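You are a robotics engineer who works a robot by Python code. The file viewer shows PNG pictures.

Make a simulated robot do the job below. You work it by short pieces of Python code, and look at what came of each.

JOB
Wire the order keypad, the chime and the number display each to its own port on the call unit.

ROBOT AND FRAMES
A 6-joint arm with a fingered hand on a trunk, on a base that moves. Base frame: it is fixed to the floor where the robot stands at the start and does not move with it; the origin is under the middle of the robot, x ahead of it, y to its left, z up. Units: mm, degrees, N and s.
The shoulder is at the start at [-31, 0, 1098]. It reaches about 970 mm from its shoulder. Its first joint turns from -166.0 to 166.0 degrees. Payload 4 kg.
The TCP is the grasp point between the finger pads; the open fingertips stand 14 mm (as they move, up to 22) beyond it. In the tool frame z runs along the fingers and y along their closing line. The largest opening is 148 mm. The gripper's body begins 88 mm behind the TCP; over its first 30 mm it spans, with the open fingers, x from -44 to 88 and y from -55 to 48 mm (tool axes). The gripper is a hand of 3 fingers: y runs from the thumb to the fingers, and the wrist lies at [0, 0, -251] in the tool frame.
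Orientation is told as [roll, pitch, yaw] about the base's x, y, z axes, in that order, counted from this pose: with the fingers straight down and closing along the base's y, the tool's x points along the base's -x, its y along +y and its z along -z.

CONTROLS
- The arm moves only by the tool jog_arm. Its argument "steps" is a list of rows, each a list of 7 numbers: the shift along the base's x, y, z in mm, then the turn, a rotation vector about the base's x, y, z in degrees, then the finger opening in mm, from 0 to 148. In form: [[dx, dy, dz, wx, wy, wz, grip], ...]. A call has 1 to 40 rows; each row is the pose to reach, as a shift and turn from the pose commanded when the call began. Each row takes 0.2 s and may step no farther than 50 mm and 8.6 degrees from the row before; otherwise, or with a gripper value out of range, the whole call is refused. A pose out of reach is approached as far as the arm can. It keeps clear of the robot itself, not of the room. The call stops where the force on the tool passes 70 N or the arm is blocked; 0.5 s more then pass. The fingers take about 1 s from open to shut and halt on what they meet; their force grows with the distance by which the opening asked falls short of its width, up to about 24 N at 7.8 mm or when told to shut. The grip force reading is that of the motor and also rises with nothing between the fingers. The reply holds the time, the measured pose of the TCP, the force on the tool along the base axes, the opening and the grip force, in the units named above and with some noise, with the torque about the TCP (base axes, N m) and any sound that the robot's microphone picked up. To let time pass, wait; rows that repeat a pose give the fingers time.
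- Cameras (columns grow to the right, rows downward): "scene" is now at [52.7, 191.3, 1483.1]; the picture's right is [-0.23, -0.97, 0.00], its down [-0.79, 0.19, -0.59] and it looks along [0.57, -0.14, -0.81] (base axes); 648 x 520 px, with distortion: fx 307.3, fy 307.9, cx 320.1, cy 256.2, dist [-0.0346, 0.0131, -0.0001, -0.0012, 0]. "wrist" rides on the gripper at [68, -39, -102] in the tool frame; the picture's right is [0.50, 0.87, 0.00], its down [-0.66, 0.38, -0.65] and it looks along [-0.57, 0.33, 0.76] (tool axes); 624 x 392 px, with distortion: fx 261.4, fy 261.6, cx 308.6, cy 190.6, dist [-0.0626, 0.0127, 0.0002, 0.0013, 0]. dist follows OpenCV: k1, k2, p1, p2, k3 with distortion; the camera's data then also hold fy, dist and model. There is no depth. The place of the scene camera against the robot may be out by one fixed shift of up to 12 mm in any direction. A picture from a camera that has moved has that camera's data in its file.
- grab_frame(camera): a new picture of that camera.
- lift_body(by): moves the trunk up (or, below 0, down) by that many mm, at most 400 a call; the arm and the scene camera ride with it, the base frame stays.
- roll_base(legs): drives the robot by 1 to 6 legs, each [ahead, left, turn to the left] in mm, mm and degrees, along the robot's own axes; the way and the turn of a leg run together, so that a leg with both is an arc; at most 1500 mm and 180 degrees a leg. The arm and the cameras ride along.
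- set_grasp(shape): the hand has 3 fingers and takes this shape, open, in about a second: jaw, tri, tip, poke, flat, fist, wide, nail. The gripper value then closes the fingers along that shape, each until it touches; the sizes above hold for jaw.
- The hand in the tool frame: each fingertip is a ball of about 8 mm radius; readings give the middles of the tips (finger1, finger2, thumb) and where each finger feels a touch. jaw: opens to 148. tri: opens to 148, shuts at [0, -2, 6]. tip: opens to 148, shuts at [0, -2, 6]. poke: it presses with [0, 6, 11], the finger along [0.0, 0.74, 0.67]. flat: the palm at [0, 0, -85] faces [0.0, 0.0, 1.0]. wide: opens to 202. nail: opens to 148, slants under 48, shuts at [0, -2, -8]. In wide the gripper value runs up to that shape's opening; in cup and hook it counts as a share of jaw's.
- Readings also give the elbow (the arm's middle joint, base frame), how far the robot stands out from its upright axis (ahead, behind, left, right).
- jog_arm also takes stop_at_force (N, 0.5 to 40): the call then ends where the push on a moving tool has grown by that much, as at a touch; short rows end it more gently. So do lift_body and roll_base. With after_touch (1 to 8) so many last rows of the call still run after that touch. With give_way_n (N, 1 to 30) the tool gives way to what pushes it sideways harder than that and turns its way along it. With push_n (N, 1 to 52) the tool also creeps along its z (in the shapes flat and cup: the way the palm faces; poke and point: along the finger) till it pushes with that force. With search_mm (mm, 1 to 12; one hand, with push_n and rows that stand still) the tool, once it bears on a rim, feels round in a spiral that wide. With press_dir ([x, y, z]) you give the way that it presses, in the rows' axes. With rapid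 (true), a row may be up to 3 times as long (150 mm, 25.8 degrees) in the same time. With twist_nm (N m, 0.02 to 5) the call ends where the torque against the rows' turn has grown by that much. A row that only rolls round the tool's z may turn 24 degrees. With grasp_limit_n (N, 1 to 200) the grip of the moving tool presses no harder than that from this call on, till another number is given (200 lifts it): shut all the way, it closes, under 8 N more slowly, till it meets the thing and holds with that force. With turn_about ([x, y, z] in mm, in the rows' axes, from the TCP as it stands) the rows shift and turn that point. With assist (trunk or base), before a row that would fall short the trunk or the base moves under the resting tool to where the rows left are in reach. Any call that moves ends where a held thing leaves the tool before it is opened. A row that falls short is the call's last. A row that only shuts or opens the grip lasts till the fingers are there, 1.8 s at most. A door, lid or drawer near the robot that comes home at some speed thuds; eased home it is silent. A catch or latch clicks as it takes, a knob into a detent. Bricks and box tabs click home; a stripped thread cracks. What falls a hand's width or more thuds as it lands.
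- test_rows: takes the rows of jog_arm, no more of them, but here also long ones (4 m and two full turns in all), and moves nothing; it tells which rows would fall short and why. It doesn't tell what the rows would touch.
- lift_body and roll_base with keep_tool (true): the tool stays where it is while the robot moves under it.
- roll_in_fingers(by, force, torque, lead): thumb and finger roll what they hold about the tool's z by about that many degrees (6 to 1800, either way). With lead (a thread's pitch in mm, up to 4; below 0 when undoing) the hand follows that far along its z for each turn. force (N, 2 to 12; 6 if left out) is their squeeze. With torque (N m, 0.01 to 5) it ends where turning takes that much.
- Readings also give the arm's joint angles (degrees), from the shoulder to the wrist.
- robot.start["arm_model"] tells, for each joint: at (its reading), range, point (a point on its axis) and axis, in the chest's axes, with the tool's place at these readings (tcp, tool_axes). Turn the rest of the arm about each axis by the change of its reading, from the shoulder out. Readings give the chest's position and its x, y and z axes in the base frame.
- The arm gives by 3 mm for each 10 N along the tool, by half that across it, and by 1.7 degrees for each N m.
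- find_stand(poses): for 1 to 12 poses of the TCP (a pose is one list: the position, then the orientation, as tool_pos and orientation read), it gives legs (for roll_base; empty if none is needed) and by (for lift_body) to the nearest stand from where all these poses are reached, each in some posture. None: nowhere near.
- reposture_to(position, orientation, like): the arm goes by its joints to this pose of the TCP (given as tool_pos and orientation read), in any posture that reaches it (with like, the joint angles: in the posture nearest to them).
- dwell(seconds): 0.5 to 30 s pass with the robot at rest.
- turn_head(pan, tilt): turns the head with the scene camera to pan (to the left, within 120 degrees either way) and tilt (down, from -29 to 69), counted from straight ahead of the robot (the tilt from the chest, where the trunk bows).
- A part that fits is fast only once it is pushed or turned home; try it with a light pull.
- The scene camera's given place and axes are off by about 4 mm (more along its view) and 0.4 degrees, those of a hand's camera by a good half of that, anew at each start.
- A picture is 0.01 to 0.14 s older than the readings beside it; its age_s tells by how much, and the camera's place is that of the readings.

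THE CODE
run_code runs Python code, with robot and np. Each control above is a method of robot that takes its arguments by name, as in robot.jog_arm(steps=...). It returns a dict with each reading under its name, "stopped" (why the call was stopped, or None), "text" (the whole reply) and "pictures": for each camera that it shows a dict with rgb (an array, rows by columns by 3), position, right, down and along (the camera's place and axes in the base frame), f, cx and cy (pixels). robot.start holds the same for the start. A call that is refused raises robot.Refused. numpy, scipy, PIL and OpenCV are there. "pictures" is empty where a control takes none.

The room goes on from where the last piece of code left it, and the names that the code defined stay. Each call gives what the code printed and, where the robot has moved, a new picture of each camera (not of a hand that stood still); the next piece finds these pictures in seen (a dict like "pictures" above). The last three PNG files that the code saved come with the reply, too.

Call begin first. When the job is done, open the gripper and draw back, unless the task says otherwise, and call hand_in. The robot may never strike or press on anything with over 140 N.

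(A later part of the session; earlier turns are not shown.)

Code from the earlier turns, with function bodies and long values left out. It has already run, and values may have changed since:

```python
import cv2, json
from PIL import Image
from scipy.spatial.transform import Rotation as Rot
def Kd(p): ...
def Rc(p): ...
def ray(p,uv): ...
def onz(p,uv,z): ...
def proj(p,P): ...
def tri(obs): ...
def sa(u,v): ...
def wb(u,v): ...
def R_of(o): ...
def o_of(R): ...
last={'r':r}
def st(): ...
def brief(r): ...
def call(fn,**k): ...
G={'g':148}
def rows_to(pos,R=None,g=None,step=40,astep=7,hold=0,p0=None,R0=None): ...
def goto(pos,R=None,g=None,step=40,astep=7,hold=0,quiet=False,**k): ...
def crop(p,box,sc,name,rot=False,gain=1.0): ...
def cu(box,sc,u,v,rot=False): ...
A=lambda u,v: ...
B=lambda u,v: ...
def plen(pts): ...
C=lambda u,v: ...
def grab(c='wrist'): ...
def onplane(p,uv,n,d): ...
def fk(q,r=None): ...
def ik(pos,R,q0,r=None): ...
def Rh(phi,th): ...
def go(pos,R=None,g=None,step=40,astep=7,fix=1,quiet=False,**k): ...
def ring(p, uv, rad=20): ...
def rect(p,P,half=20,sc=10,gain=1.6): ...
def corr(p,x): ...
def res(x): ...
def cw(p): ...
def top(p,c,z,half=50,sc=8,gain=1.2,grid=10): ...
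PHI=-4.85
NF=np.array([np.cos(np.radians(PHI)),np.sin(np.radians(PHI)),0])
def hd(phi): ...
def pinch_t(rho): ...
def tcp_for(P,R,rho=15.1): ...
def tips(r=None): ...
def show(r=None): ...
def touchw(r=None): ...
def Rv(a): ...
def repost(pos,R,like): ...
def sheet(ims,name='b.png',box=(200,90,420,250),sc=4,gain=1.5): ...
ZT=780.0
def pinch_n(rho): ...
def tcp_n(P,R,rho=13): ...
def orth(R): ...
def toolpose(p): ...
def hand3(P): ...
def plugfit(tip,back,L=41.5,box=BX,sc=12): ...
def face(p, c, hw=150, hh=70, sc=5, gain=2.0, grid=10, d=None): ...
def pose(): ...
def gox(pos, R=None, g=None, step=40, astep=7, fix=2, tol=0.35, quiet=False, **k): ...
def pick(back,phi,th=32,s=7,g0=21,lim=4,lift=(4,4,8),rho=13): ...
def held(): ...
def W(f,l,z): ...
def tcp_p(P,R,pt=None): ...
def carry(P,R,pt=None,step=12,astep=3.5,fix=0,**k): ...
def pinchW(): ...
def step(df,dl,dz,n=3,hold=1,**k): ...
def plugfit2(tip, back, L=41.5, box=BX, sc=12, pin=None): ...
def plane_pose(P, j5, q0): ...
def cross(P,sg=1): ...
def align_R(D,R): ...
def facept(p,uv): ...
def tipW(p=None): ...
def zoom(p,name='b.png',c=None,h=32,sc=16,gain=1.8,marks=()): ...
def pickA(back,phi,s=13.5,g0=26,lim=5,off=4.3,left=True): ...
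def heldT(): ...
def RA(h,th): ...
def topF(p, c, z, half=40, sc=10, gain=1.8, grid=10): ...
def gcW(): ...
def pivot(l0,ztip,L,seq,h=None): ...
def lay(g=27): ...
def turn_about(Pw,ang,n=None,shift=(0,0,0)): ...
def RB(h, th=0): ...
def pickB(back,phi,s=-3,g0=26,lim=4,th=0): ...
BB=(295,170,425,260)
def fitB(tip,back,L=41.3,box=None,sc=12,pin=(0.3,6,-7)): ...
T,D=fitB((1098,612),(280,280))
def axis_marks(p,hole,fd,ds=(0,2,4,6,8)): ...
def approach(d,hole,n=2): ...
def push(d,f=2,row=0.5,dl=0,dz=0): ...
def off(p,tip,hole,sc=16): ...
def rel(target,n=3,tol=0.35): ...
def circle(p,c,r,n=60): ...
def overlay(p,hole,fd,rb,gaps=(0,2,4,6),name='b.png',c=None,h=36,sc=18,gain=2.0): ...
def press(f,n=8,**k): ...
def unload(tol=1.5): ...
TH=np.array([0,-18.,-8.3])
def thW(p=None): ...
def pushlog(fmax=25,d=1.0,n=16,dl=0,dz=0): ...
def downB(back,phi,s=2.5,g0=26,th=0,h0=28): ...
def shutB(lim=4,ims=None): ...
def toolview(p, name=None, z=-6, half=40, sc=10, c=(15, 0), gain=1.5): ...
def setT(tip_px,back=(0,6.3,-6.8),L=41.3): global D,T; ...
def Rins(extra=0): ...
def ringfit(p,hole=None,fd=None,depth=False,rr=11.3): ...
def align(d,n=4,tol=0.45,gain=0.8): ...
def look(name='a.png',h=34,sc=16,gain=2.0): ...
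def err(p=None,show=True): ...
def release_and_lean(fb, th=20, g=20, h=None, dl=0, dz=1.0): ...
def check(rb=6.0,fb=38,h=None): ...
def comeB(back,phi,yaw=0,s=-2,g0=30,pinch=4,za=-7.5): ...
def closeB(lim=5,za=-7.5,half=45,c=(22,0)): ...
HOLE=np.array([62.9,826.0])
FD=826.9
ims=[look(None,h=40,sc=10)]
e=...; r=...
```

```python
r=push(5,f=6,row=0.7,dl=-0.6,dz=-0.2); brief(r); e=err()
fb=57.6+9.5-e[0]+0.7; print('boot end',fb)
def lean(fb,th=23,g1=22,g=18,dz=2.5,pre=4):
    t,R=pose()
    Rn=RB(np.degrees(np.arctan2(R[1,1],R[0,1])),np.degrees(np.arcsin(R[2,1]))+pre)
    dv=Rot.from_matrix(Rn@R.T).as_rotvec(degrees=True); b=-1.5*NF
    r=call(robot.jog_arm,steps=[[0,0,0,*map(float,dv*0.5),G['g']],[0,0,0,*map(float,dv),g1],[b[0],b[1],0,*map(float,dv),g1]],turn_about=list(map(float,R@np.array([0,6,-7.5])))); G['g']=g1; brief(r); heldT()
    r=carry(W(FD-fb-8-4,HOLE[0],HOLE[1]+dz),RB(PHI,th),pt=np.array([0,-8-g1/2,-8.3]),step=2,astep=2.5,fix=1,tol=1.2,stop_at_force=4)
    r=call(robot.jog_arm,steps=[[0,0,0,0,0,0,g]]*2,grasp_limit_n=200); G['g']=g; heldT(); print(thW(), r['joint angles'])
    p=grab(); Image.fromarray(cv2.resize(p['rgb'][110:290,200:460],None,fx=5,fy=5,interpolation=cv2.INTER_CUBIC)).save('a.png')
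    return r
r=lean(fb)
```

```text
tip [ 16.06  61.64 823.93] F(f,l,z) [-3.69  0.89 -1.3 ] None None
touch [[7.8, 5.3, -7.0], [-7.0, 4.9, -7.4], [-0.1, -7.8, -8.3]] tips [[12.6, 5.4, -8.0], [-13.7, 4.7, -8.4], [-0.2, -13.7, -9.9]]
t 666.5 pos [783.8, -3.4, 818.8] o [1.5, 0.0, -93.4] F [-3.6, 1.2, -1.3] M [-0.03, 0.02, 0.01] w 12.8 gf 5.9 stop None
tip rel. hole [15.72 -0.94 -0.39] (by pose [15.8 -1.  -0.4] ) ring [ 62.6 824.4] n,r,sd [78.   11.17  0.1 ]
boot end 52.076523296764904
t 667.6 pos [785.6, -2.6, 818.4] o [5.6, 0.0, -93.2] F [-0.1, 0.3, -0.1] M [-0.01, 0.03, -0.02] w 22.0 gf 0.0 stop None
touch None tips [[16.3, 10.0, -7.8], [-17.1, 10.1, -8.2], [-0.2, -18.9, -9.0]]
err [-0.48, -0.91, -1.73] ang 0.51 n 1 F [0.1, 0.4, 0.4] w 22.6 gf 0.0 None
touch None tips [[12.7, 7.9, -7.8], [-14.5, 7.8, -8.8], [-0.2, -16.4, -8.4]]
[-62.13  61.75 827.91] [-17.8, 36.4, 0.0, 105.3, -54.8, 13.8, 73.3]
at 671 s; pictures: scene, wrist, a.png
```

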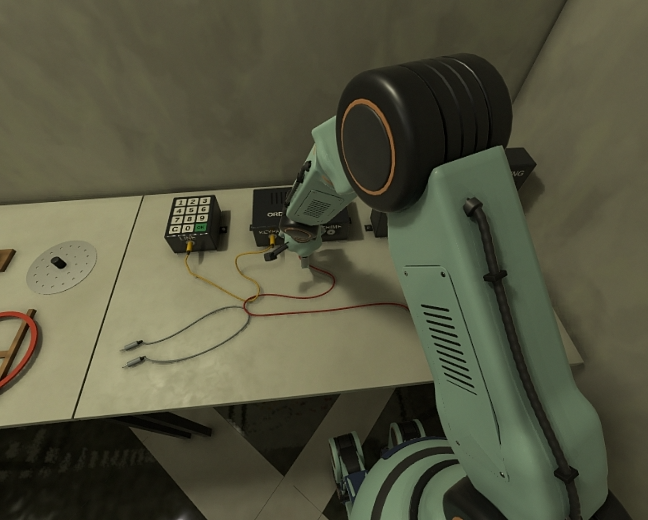

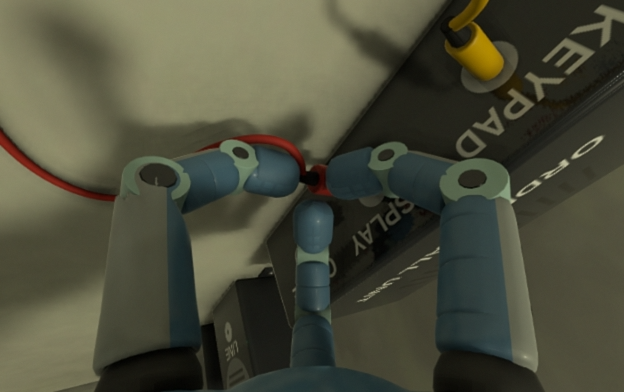

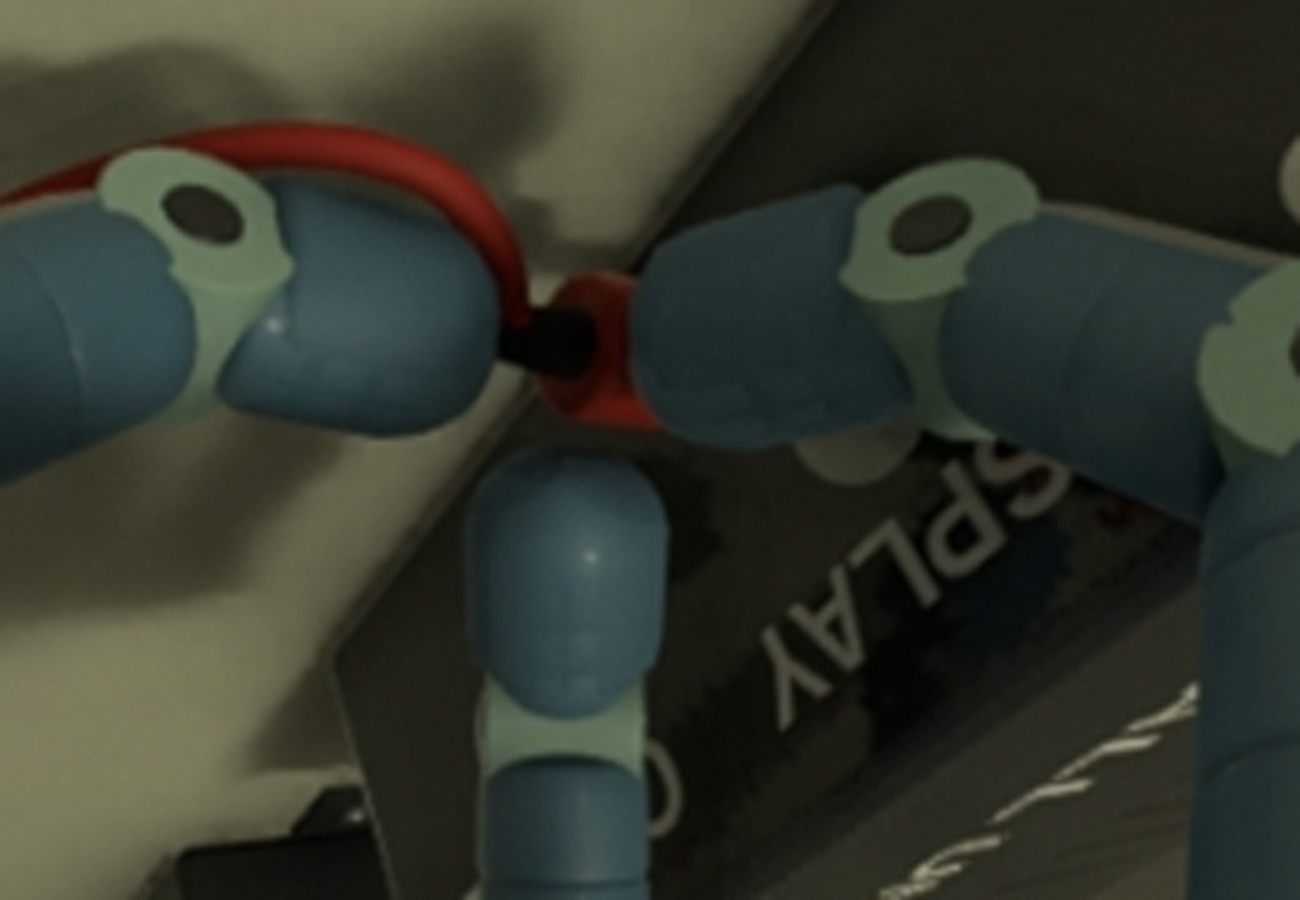

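```python
r=step(1,0.7,0,n=2)
r=pushlog(24,1.4,26)
p=grab(); Image.fromarray(cv2.resize(p['rgb'][110:290,200:460],None,fx=5,fy=5,interpolation=cv2.INTER_CUBIC)).save('a.png')
```

```text
0 thumb [-59.2  62.3 826.5] F 0.2 0.4 0.3 M [-0.01, 0.01, 0.03] w 17.2 gf 0.1 None None None
1 thumb [-61.5  63.  826.3] F -2.5 0.1 -0.1 M [-0.04, 0.06, -0.01] w 17.8 gf 0.0 [None, None, [0.0, -13.6, -2.7]] None None
2 thumb [-60.   63.1 826. ] F -4.0 0.2 -0.3 M [-0.01, -0.01, 0.03] w 18.0 gf 0.0 [None, None, [0.4, -12.1, -1.1]] None None
3 thumb [-58.2  62.6 827.2] F -5.1 0.4 -0.5 M [0.04, 0.01, 0.02] w 17.3 gf 0.0 [None, None, [0.7, -10.7, -4.8]] None None
4 thumb [-56.8  61.8 826.4] F -6.9 -0.0 0.0 M [-0.01, 0.01, 0.01] w 18.3 gf 0.0 [None, None, [0.1, -12.9, -5.6]] None None
5 thumb [-56.9  63.  826.7] F -7.3 0.9 -0.3 M [0.0, 0.01, 0.0] w 18.5 gf 0.1 [None, None, [0.0, -12.7, -5.7]] None None
6 thumb [-55.8  60.9 827.4] F -9.7 1.0 1.1 M [0.0, 0.05, 0.01] w 18.0 gf 0.0 [None, None, [0.4, -11.4, -5.9]] None None
7 thumb [-56.   62.  826.1] F -12.4 0.9 1.0 M [0.01, 0.04, 0.02] w 18.5 gf 0.1 [None, None, [0.4, -11.4, -4.6]] None None
8 thumb [-51.1  61.4 829.1] F -11.6 0.5 0.1 M [-0.02, -0.01, 0.04] w 17.2 gf 0.1 [None, None, [0.3, -9.8, -5.5]] None None
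9 thumb [-50.9  61.6 826.7] F -8.4 0.7 -0.5 M [0.0, -0.01, 0.05] w 17.7 gf 0.1 [None, None, [0.0, -9.8, -6.0]] None None
10 thumb [-49.1  61.4 826.5] F -8.2 0.4 0.4 M [0.0, -0.01, 0.05] w 18.2 gf 0.0 [None, None, [-0.3, -11.7, -5.7]] None None
11 thumb [-49.5  62.  825. ] F -10.2 0.5 1.4 M [-0.02, 0.04, 0.0] w 18.2 gf 0.1 [None, None, [0.2, -11.8, -4.8]] None None
12 thumb [-45.4  63.  827.3] F -9.6 0.4 0.6 M [0.01, 0.03, 0.0] w 18.1 gf 0.0 [None, None, [-0.5, -11.6, -5.8]] None None
13 thumb [-44.2  63.1 827.4] F -10.2 0.8 0.4 M [0.01, 0.01, 0.01] w 18.1 gf 0.1 [None, None, [0.3, -11.9, -5.6]] None None
14 thumb [-44.2  63.1 827.4] F -10.4 0.5 0.4 M [0.03, 0.02, 0.0] w 18.1 gf 0.1 [None, None, [0.0, -12.5, -5.0]] None None
15 thumb [-45.4  62.6 825.4] F -12.7 0.2 0.6 M [-0.01, 0.03, 0.02] w 17.8 gf 0.1 [None, None, [-0.2, -12.0, -5.8]] None None
16 thumb [-44.8  62.4 825. ] F -14.9 1.0 1.6 M [0.02, 0.04, 0.0] w 18.9 gf 0.1 [None, None, [0.4, -13.2, -6.1]] None None
17 thumb [-44.3  63.2 826.6] F -17.4 0.4 1.8 M [0.0, 0.04, 0.02] w 19.5 gf 0.0 [None, None, [-0.9, -12.8, -6.0]] None None
18 thumb [-43.6  62.6 825.4] F -20.6 1.4 2.0 M [0.0, 0.0, -0.04] w 18.9 gf 0.0 [None, None, [-0.5, -14.5, -5.5]] None None
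19 thumb [-43.8  62.8 825.2] F -24.3 0.8 2.1 M [0.01, 0.05, 0.0] w 18.8 gf 0.1 [None, None, [0.2, -13.5, -4.6]] None None
at 687 s; pictures: scene, wrist, a.png
```

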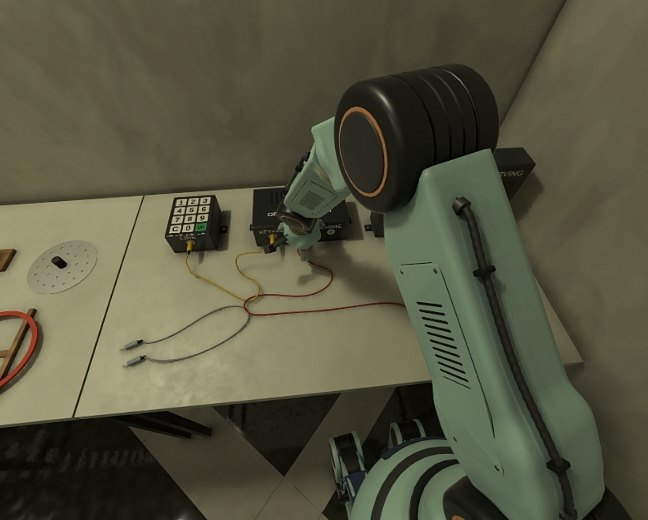

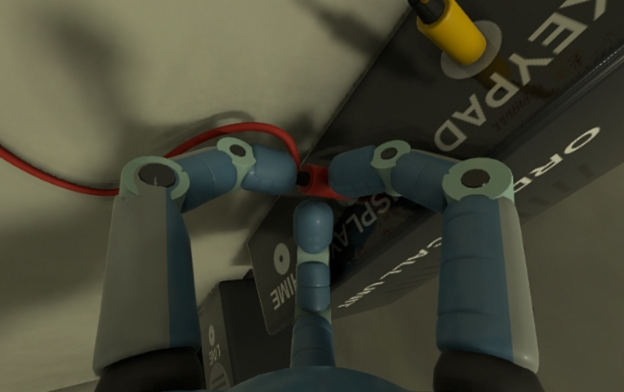

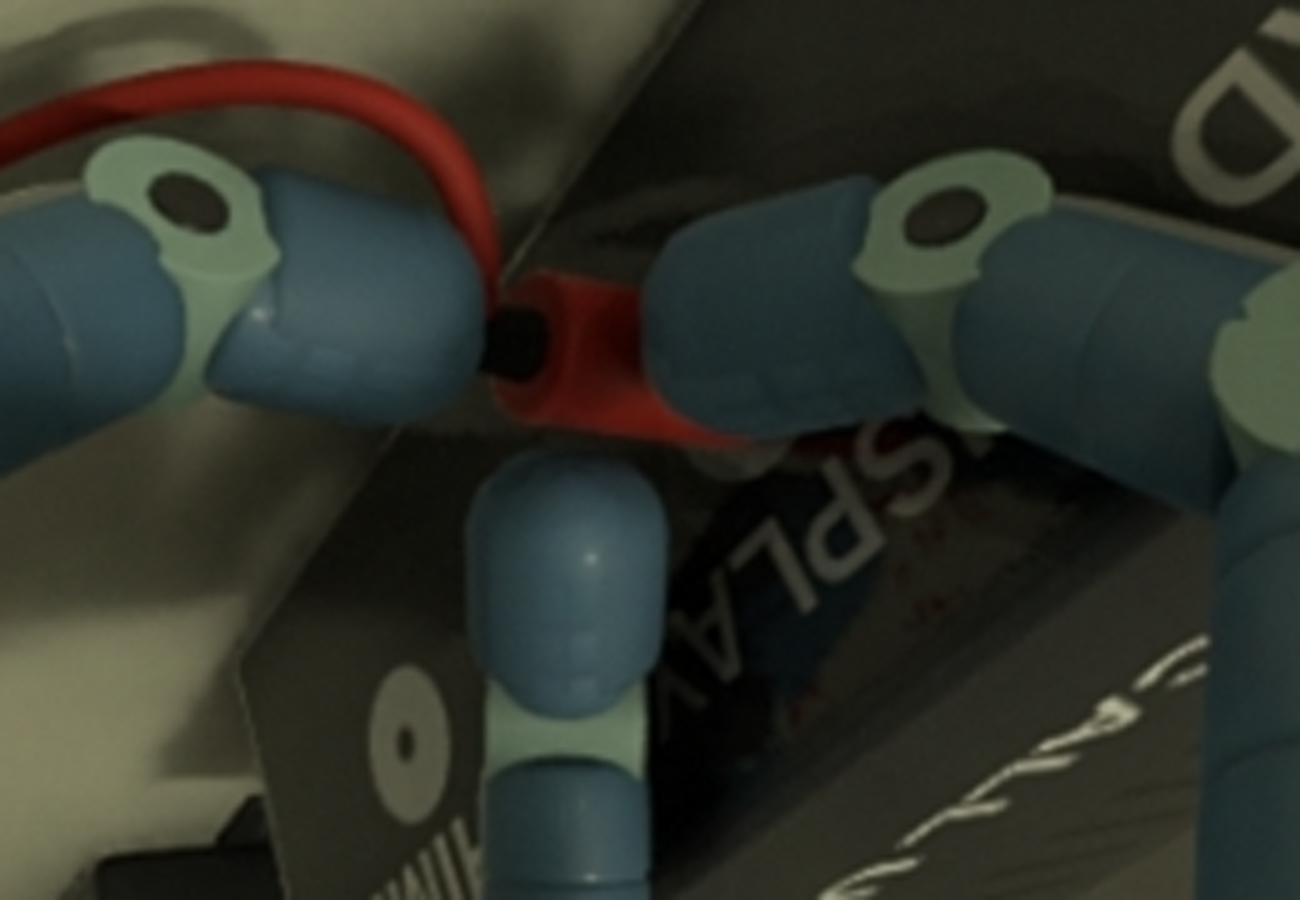

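```python
def check(rb=6.0,fb=38,th=3):
    r=step(-18,0,0,n=6)
    r=call(robot.jog_arm,steps=[[0,0,0,0,0,0,30]]*2); G['g']=30
    r=carry(W(FD-fb-8-15,HOLE[0],HOLE[1]+4),RB(PHI,th),pt=TH,step=6,astep=4,fix=0,stop_at_force=5); heldT()
    p=grab(); c=ringfit(p); print(c,last['ring']); overlay(p,c,FD,rb); return p
p=check(7.3)
```

```text
err [-0.06, -0.16, 0.82] ang 0.28 n 0 F [0.0, -0.9, 0.4] w 29.4 gf 0.0 None
touch None tips [[19.1, 11.7, -7.2], [-19.9, 11.6, -7.6], [-0.2, -23.2, -8.0]]
[ 62.62 824.7 ] (19, np.float64(11.0734631546442), np.float64(0.06602646381234677))
at 692 s; pictures: scene, wrist, b.png
```

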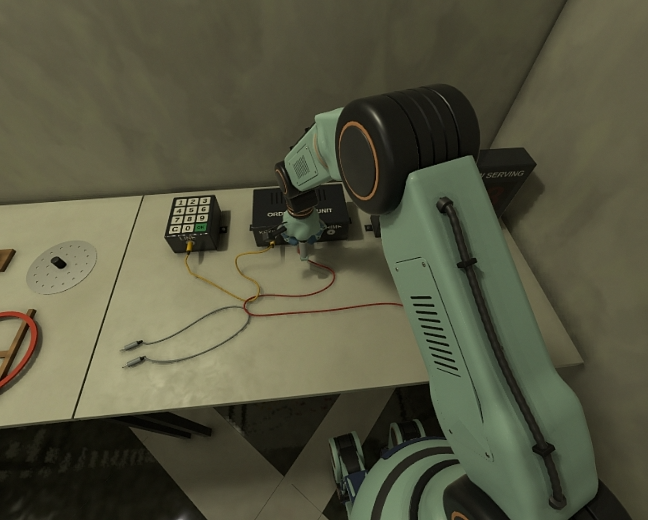

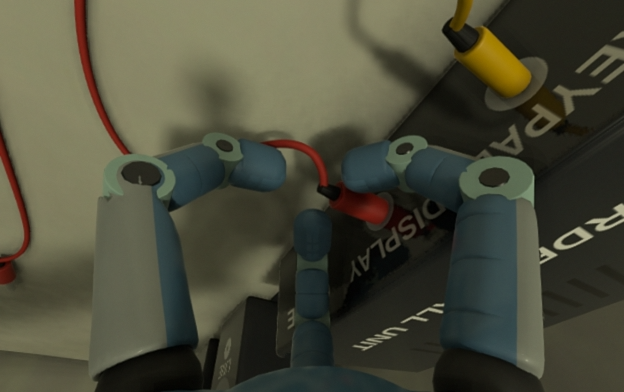

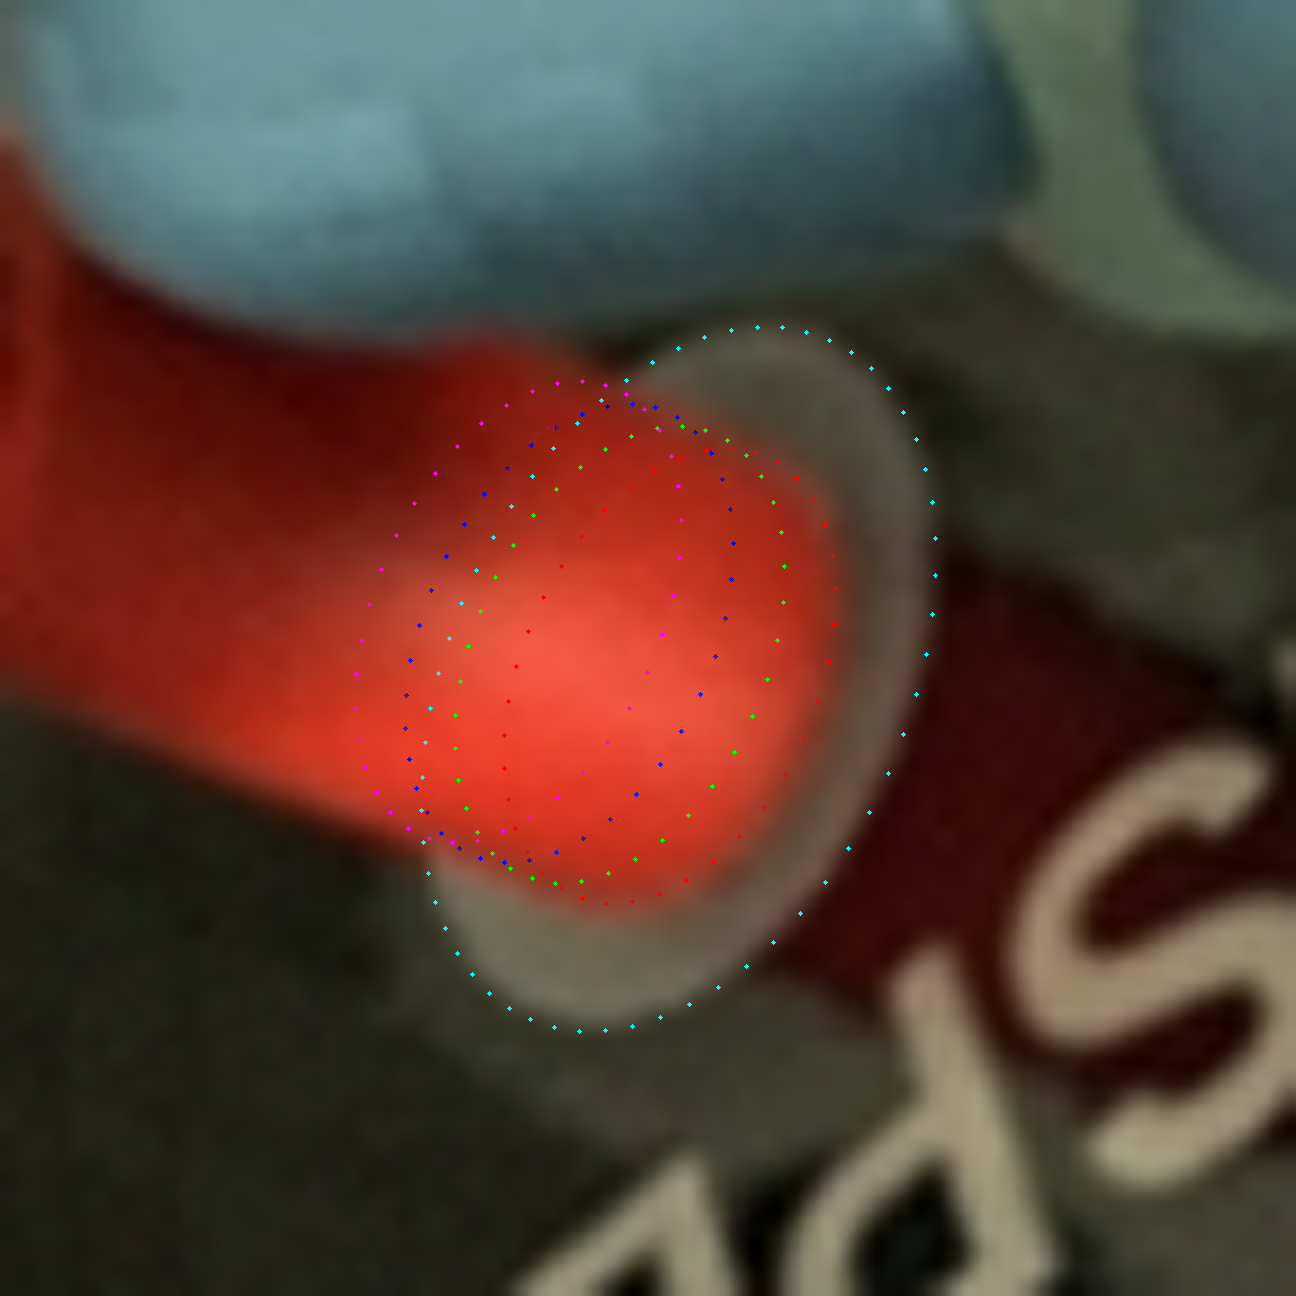

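```python
r=step(-3,0,45,n=5,stop_at_force=3); brief(r)
r=gox([680,-120,ZT+110],RB(-40),g=60,step=25,fix=0)
r=gox([572,-235,ZT+65],RB(-88),g=70,step=25,fix=0); print(r['joint angles'])
p=grab(); Image.fromarray(top(cw(p),(580,-250),ZT+7.5,half=60,sc=8)).save('a.png')
```

```text
t 694.1 pos [784.2, -1.6, 869.2] o [2.9, -0.1, -94.8] F [0.2, -0.2, 0.1] M [-0.03, 0.02, -0.02] w 29.4 gf 0.0 stop None
err [-0.65, 1.46, -1.91] ang 0.50 n 0 F [0.9, -0.5, 0.6] w 60.1 gf 0.0 None
err [-1.62, -0.42, 2.22] ang 0.33 n 0 F [-0.7, -0.3, -0.4] w 70.3 gf 0.2 None
[14.0, 19.9, 0.0, 131.4, 5.4, 20.4, 69.0]
at 698 s; pictures: scene, wrist, a.png
```

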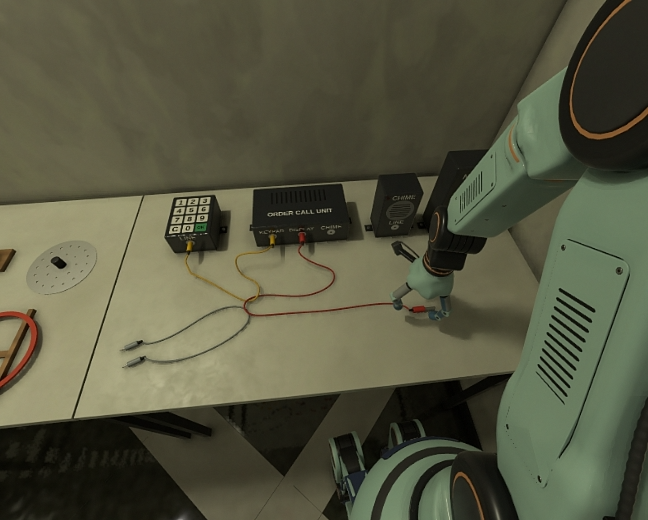

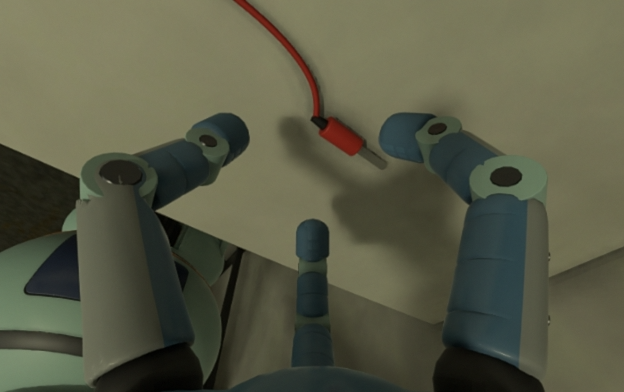

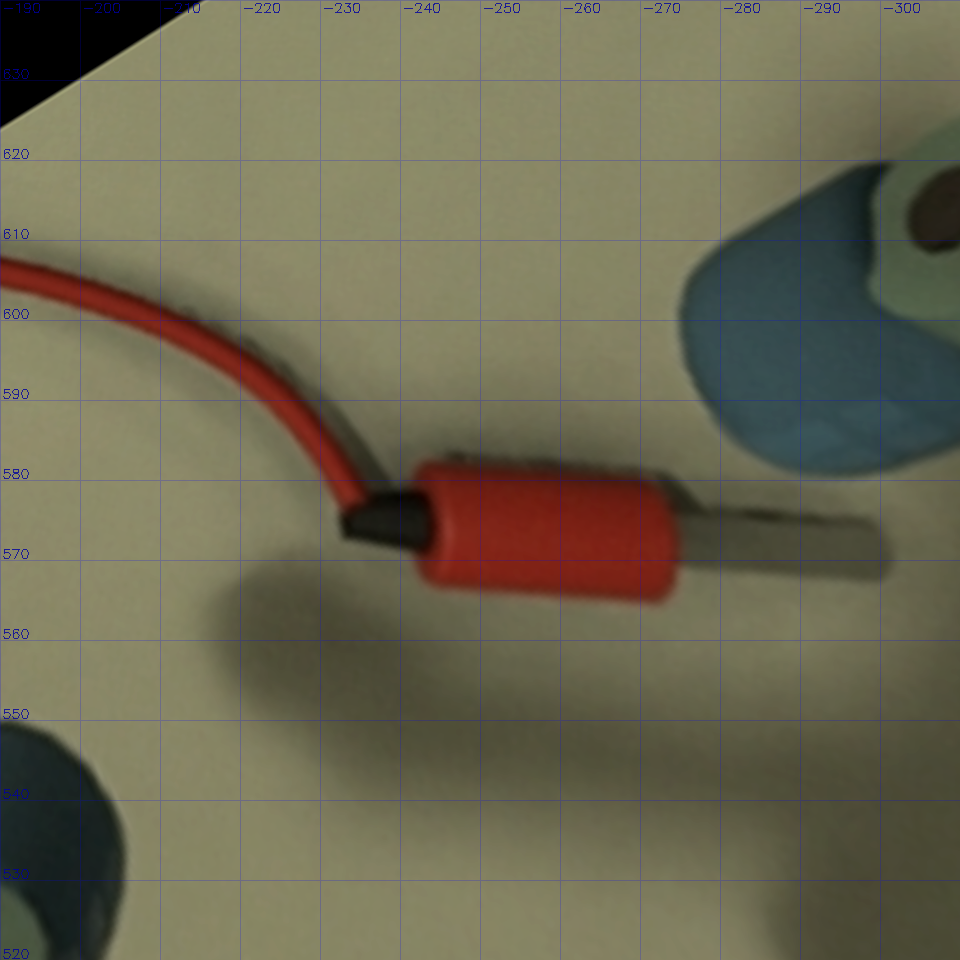

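```python
def comeB(back,phi,yaw=0,s=-2,g0=30,pinch=4,za=-7.5,th=0):
    h=phi+yaw; R=RB(h,th)
    pin=np.array([back[0],back[1],ZT])+pinch*hd(phi); c=pin-(pinch-s)*hd(h)+8*np.sin(np.radians(th))*hd(h)
    gox(c-3*hd(h)+[0,0,35],R,g=g0,fix=0)
    gox(c+[0,0,17],R,g=g0,step=8,fix=1,tol=.8)
    r=call(robot.jog_arm,steps=[[0,0,-1.6*(i+1),0,0,0,g0] for i in range(14)],stop_at_force=3); brief(r)
    r=call(robot.jog_arm,steps=[[0,0,0,0,0,0,g0]]*3,push_n=2.5,press_dir=[0,0,-1]); brief(r); print(touchw())
    p=grab(); toolview(p,'a.png',z=za,half=45,c=(22,0)); return p
p=comeB((574.5,-243.2),-93.2,yaw=2,s=-2,g0=28,th=5,za=-6)
```

```text
err [1.49, -2.68, 0.26] ang 0.39 n 0 F [0.5, -1.0, 0.0] w 32.6 gf 5.0 None
err [0.16, 0.6, 0.12] ang 0.47 n 1 F [-0.1, -0.8, -0.1] w 28.9 gf 0.0 None
t 703.4 pos [573.5, -240.4, 781.7] o [5.2, 0.1, 178.7] F [0.6, -0.6, 1.6] M [0.04, 0.0, 0.01] w 28.4 gf 0.0 stop stopped in row 12: the force on the tool changed by as much as was asked; the commanded pose now lies on the row's line, as far along as the tool got
t 704.3 pos [573.5, -240.1, 781.5] o [5.2, 0.1, 178.8] F [0.7, -1.0, 3.0] M [0.1, -0.03, -0.03] w 28.6 gf 0.1 stop None
[None, None, [574.1, -218.0, 0.3]]
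at 704 s; pictures: scene, wrist, a.png
```

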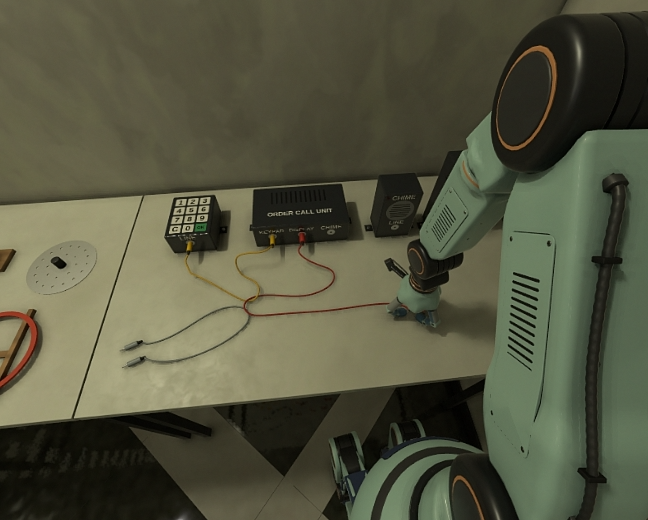

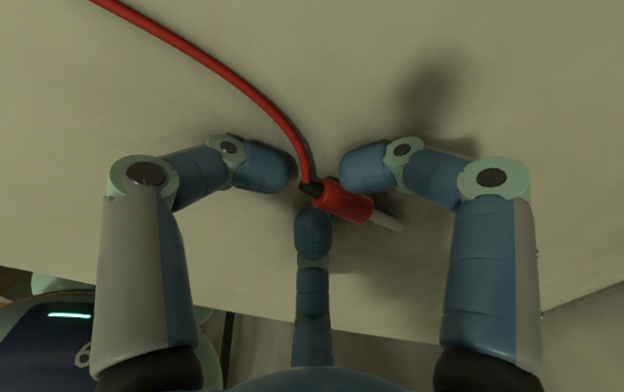

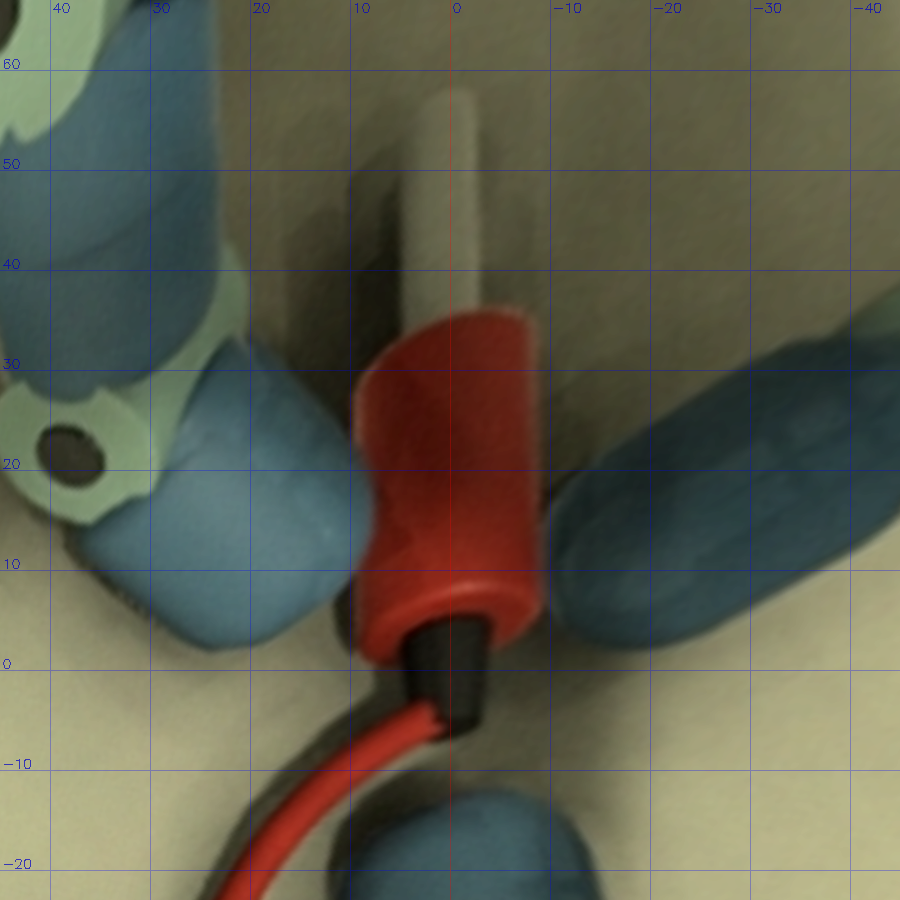

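```python
r=closeB(6,za=-6)
```

```text
t 706.3 pos [573.0, -240.4, 780.0] o [5.3, 0.1, 178.8] F [-0.2, 0.1, 3.0] M [-0.01, -0.02, -0.01] w 12.3 gf 5.9 stop None
touch [[6.7, 5.6, -7.1], [-7.9, 5.9, -7.5], [0.3, -6.5, -8.1]] tips [[12.2, 6.3, -7.5], [-12.8, 6.2, -7.7], [-0.1, -12.7, -9.1]]
t 708.2 pos [572.4, -240.2, 796.1] o [5.3, 0.1, 178.7] F [0.4, 0.6, 0.3] M [-0.02, -0.01, 0.0] w 12.6 gf 5.9 stop None
touch [[7.5, 6.5, -6.0], [-7.8, 6.0, -7.0], [0.5, -7.1, -6.7]] tips [[12.2, 6.3, -7.5], [-12.8, 6.2, -7.7], [-0.1, -12.7, -9.1]]
touch [[7.0, 5.6, -7.1], [-8.6, 6.0, -6.7], [0.6, -7.8, -7.2]] tips [[12.2, 6.3, -7.5], [-12.8, 6.2, -7.7], [-0.1, -12.7, -9.1]]
at 710 s; pictures: scene, wrist, b.png, a.png
```

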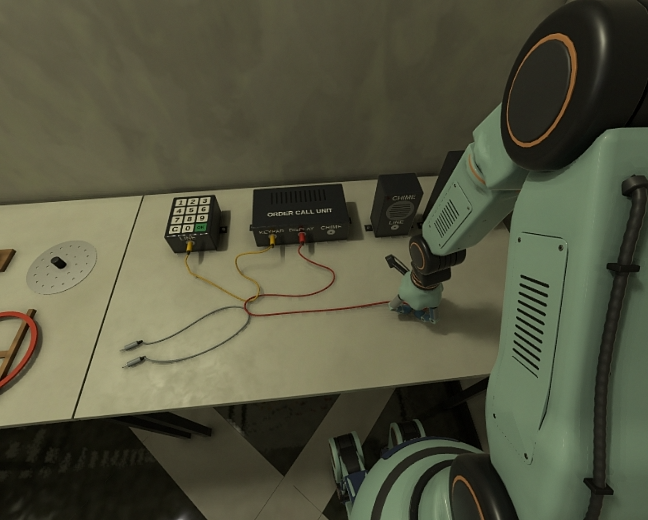

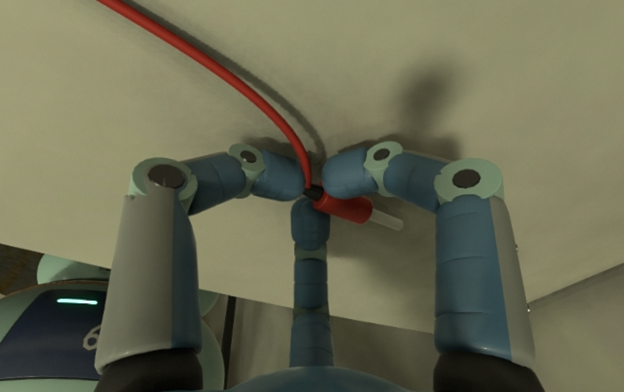

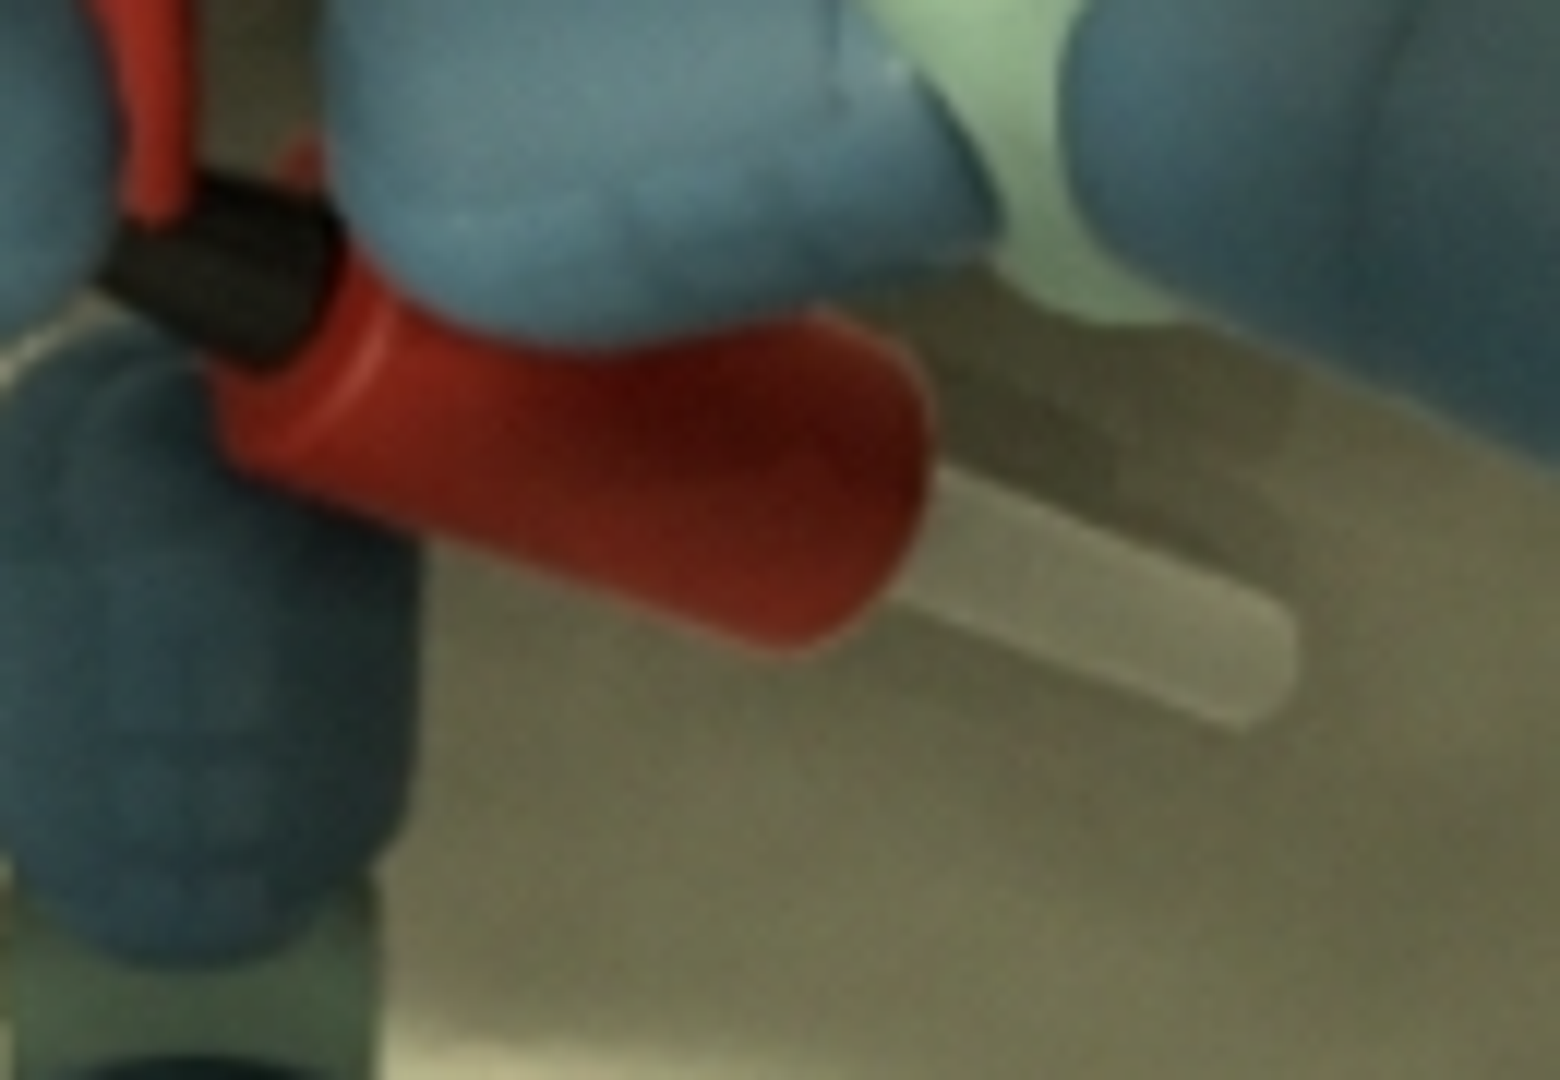

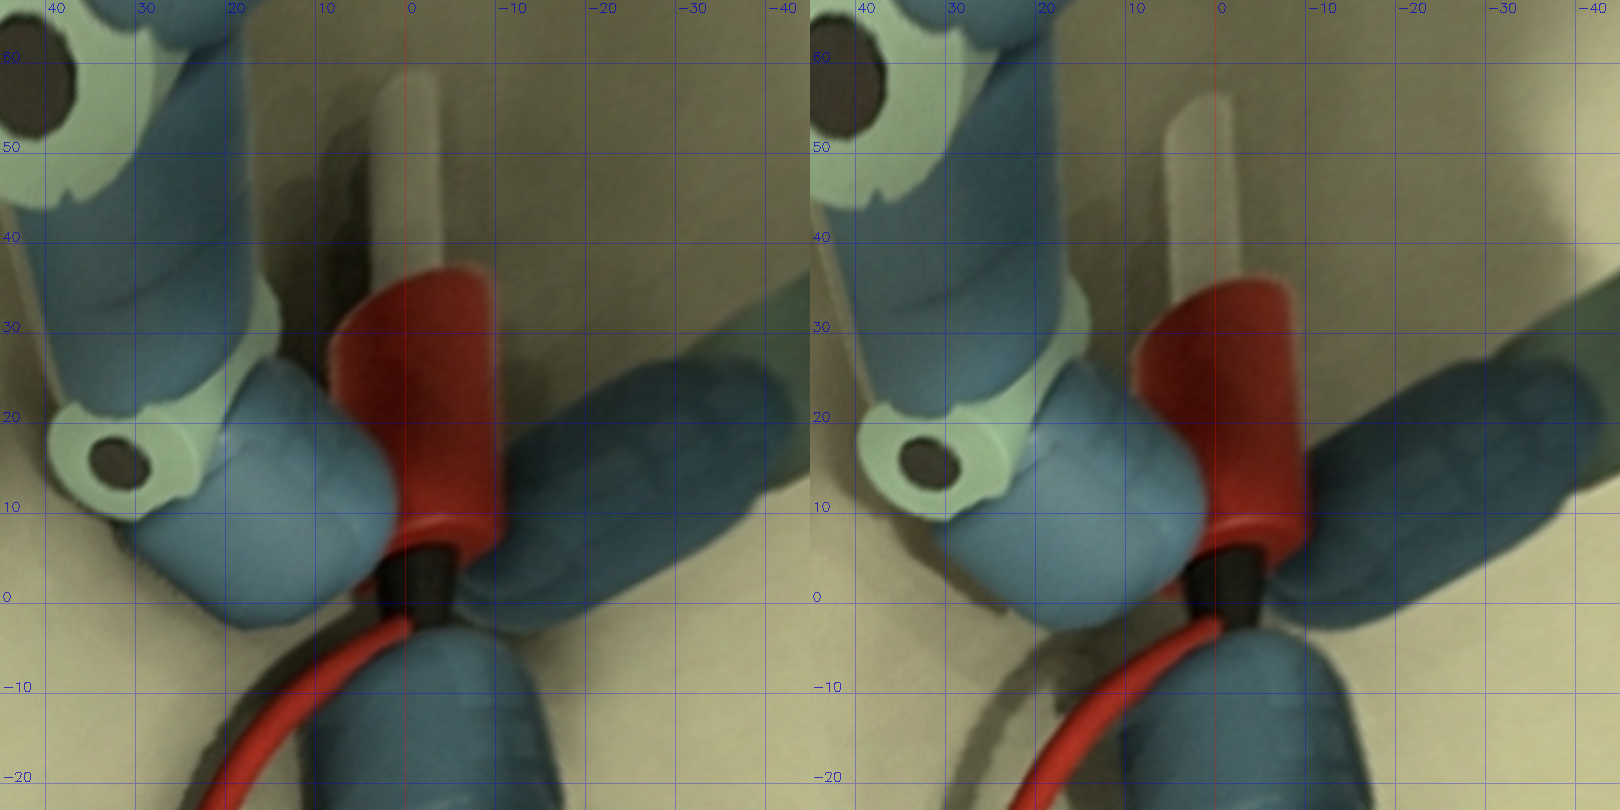

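```python
setT(cu(BB,12,1246,660),back=(-0.6,3.9,-7.0),L=57.6)
R,x=Rins(); print(x)
HOLE=np.array([-407.8,825.3]); FD=826.9
r=gox([590,-300,ZT+50],RB(-80,5),step=10,astep=3,fix=0,stop_at_force=3); heldT()
r=gox([630,-400,ZT+50],RB(-45,5),step=8,astep=3,fix=0,stop_at_force=3); heldT(); print(r['joint angles'])
r=call(robot.turn_head,pan=-5,tilt=55)
s=grab('scene'); Image.fromarray(cv2.resize(s['rgb'][130:400,100:600],None,fx=3,fy=3,interpolation=cv2.INTER_CUBIC)).save('c.png')
```

```text
T [-3.42 60.78  1.62] yaw-left -2.8 nose-down 8.6
[-2.05  8.61]
err [-0.03, -1.72, 0.7] ang 0.19 n 0 F [-0.7, -0.3, -0.1] w 12.6 gf 6.1 None
touch [[7.4, 6.0, -7.4], [-8.0, 7.0, -7.0], [-1.2, -7.0, -8.8]] tips [[12.2, 6.3, -7.5], [-12.8, 6.2, -7.7], [-0.1, -12.7, -9.1]]
err [2.06, 1.6, 0.94] ang 0.32 n 0 F [0.1, 0.8, -0.6] w 12.6 gf 5.9 None
touch [[6.1, 6.7, -6.5], [-8.1, 5.5, -6.9], [-0.4, -6.6, -7.7]] tips [[12.2, 6.3, -7.5], [-12.8, 6.2, -7.7], [-0.1, -12.7, -9.1]]
[30.7, 31.5, 0.0, 112.1, 8.4, 24.0, 7.2]
at 719 s; pictures: scene, wrist, c.png
```

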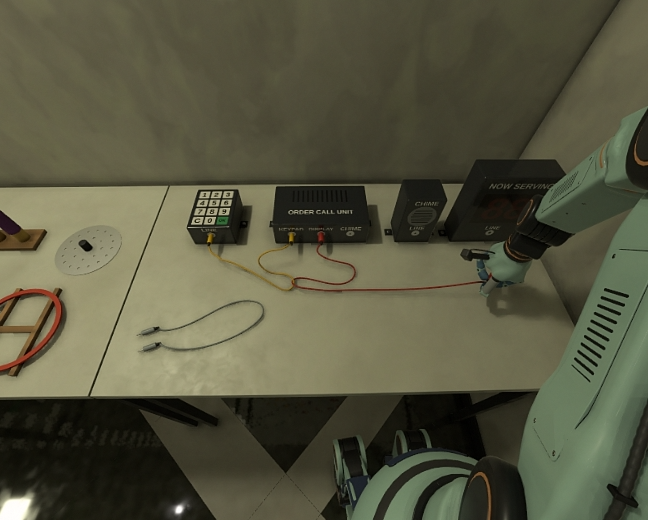

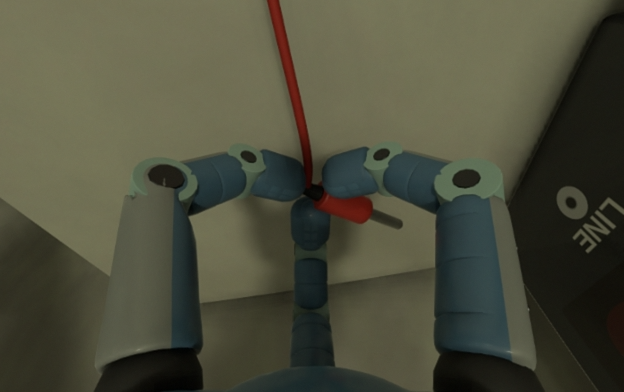

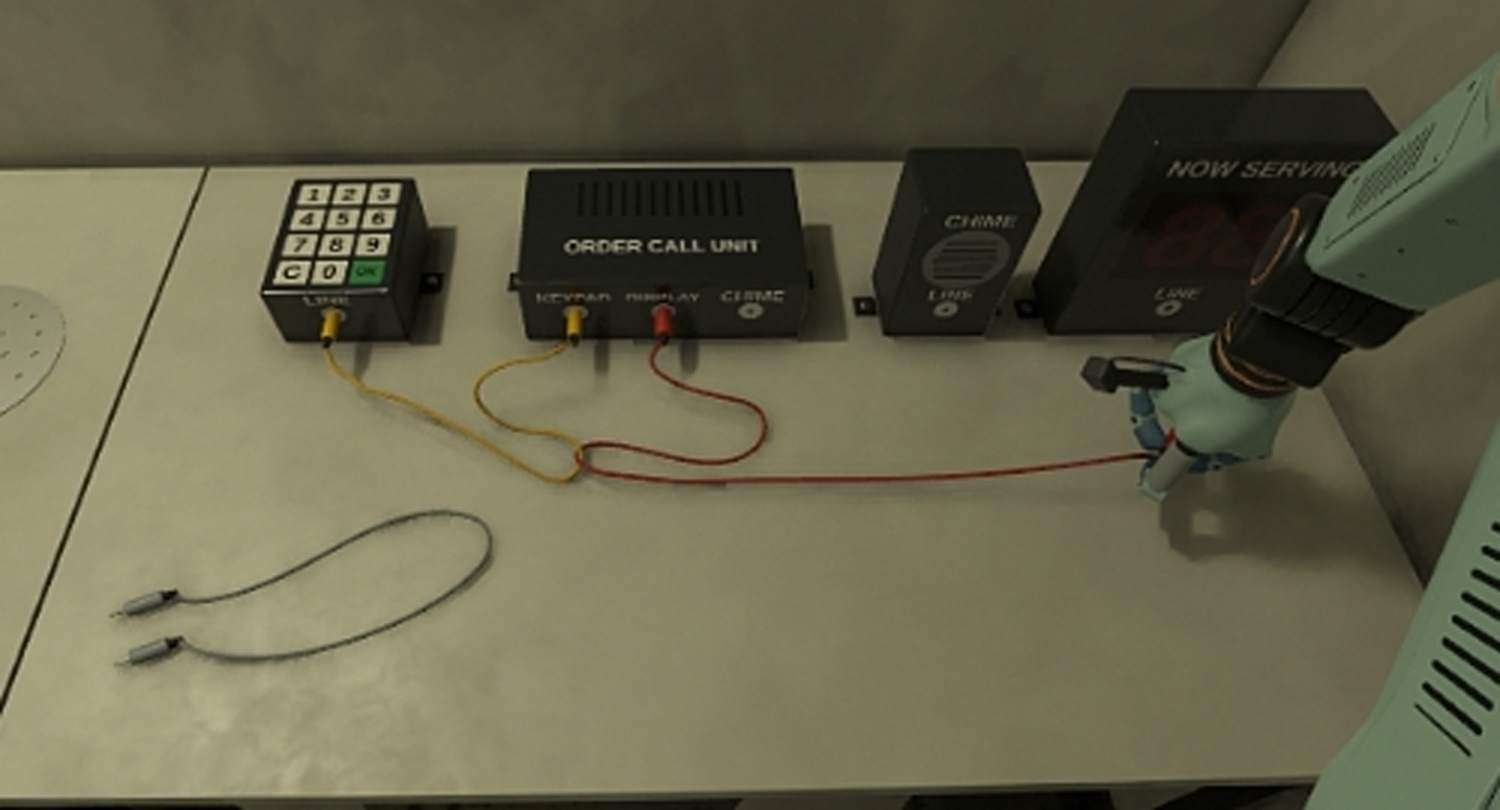

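```python
r=carry(W(FD-50,HOLE[0]-20,HOLE[1]+3),R,pt=T,step=8,astep=3,stop_at_force=3); heldT(); print(r['joint angles'])
r=carry(W(FD-30,HOLE[0],HOLE[1]),R,pt=T,step=6,astep=3,stop_at_force=3)
r=carry(W(FD-12,HOLE[0],HOLE[1]),R,pt=T,step=4,astep=2,stop_at_force=3); heldT(); print(r['joint angles'])
e=err(); look(h=40,sc=14)
```

```text
err [-2.51, -3.35, -0.34] ang 0.43 n 0 F [0.0, 0.8, -0.6] w 11.9 gf 5.8 None
touch [[7.6, 6.2, -6.4], [-8.1, 5.7, -7.9], [-0.3, -7.7, -7.6]] tips [[12.2, 6.3, -7.5], [-12.8, 6.2, -7.7], [-0.1, -12.7, -9.1]]
[38.5, 41.3, 0.0, 94.4, 19.5, 31.9, -51.8]
err [1.38, 2.15, -0.41] ang 0.33 n 0 F [-0.8, 0.1, 0.4] w 11.9 gf 5.9 None
err [0.92, 0.56, -0.69] ang 0.27 n 0 F [0.7, -0.1, -0.2] w 11.9 gf 5.7 None
touch [[7.7, 5.6, -7.2], [-7.8, 6.3, -7.1], [-0.1, -6.2, -8.3]] tips [[12.2, 6.3, -7.5], [-12.8, 6.2, -7.7], [-0.1, -12.7, -9.1]]
[34.6, 43.6, 0.0, 89.0, 17.9, 34.0, -46.6]
tip rel. hole [-12.84   0.1    0.23] (by pose [-11.1  -0.7  -0.9] ) ring [-406.3  825.6] n,r,sd [86.   11.03  0.11]
at 726 s; pictures: scene, wrist, a.png
```

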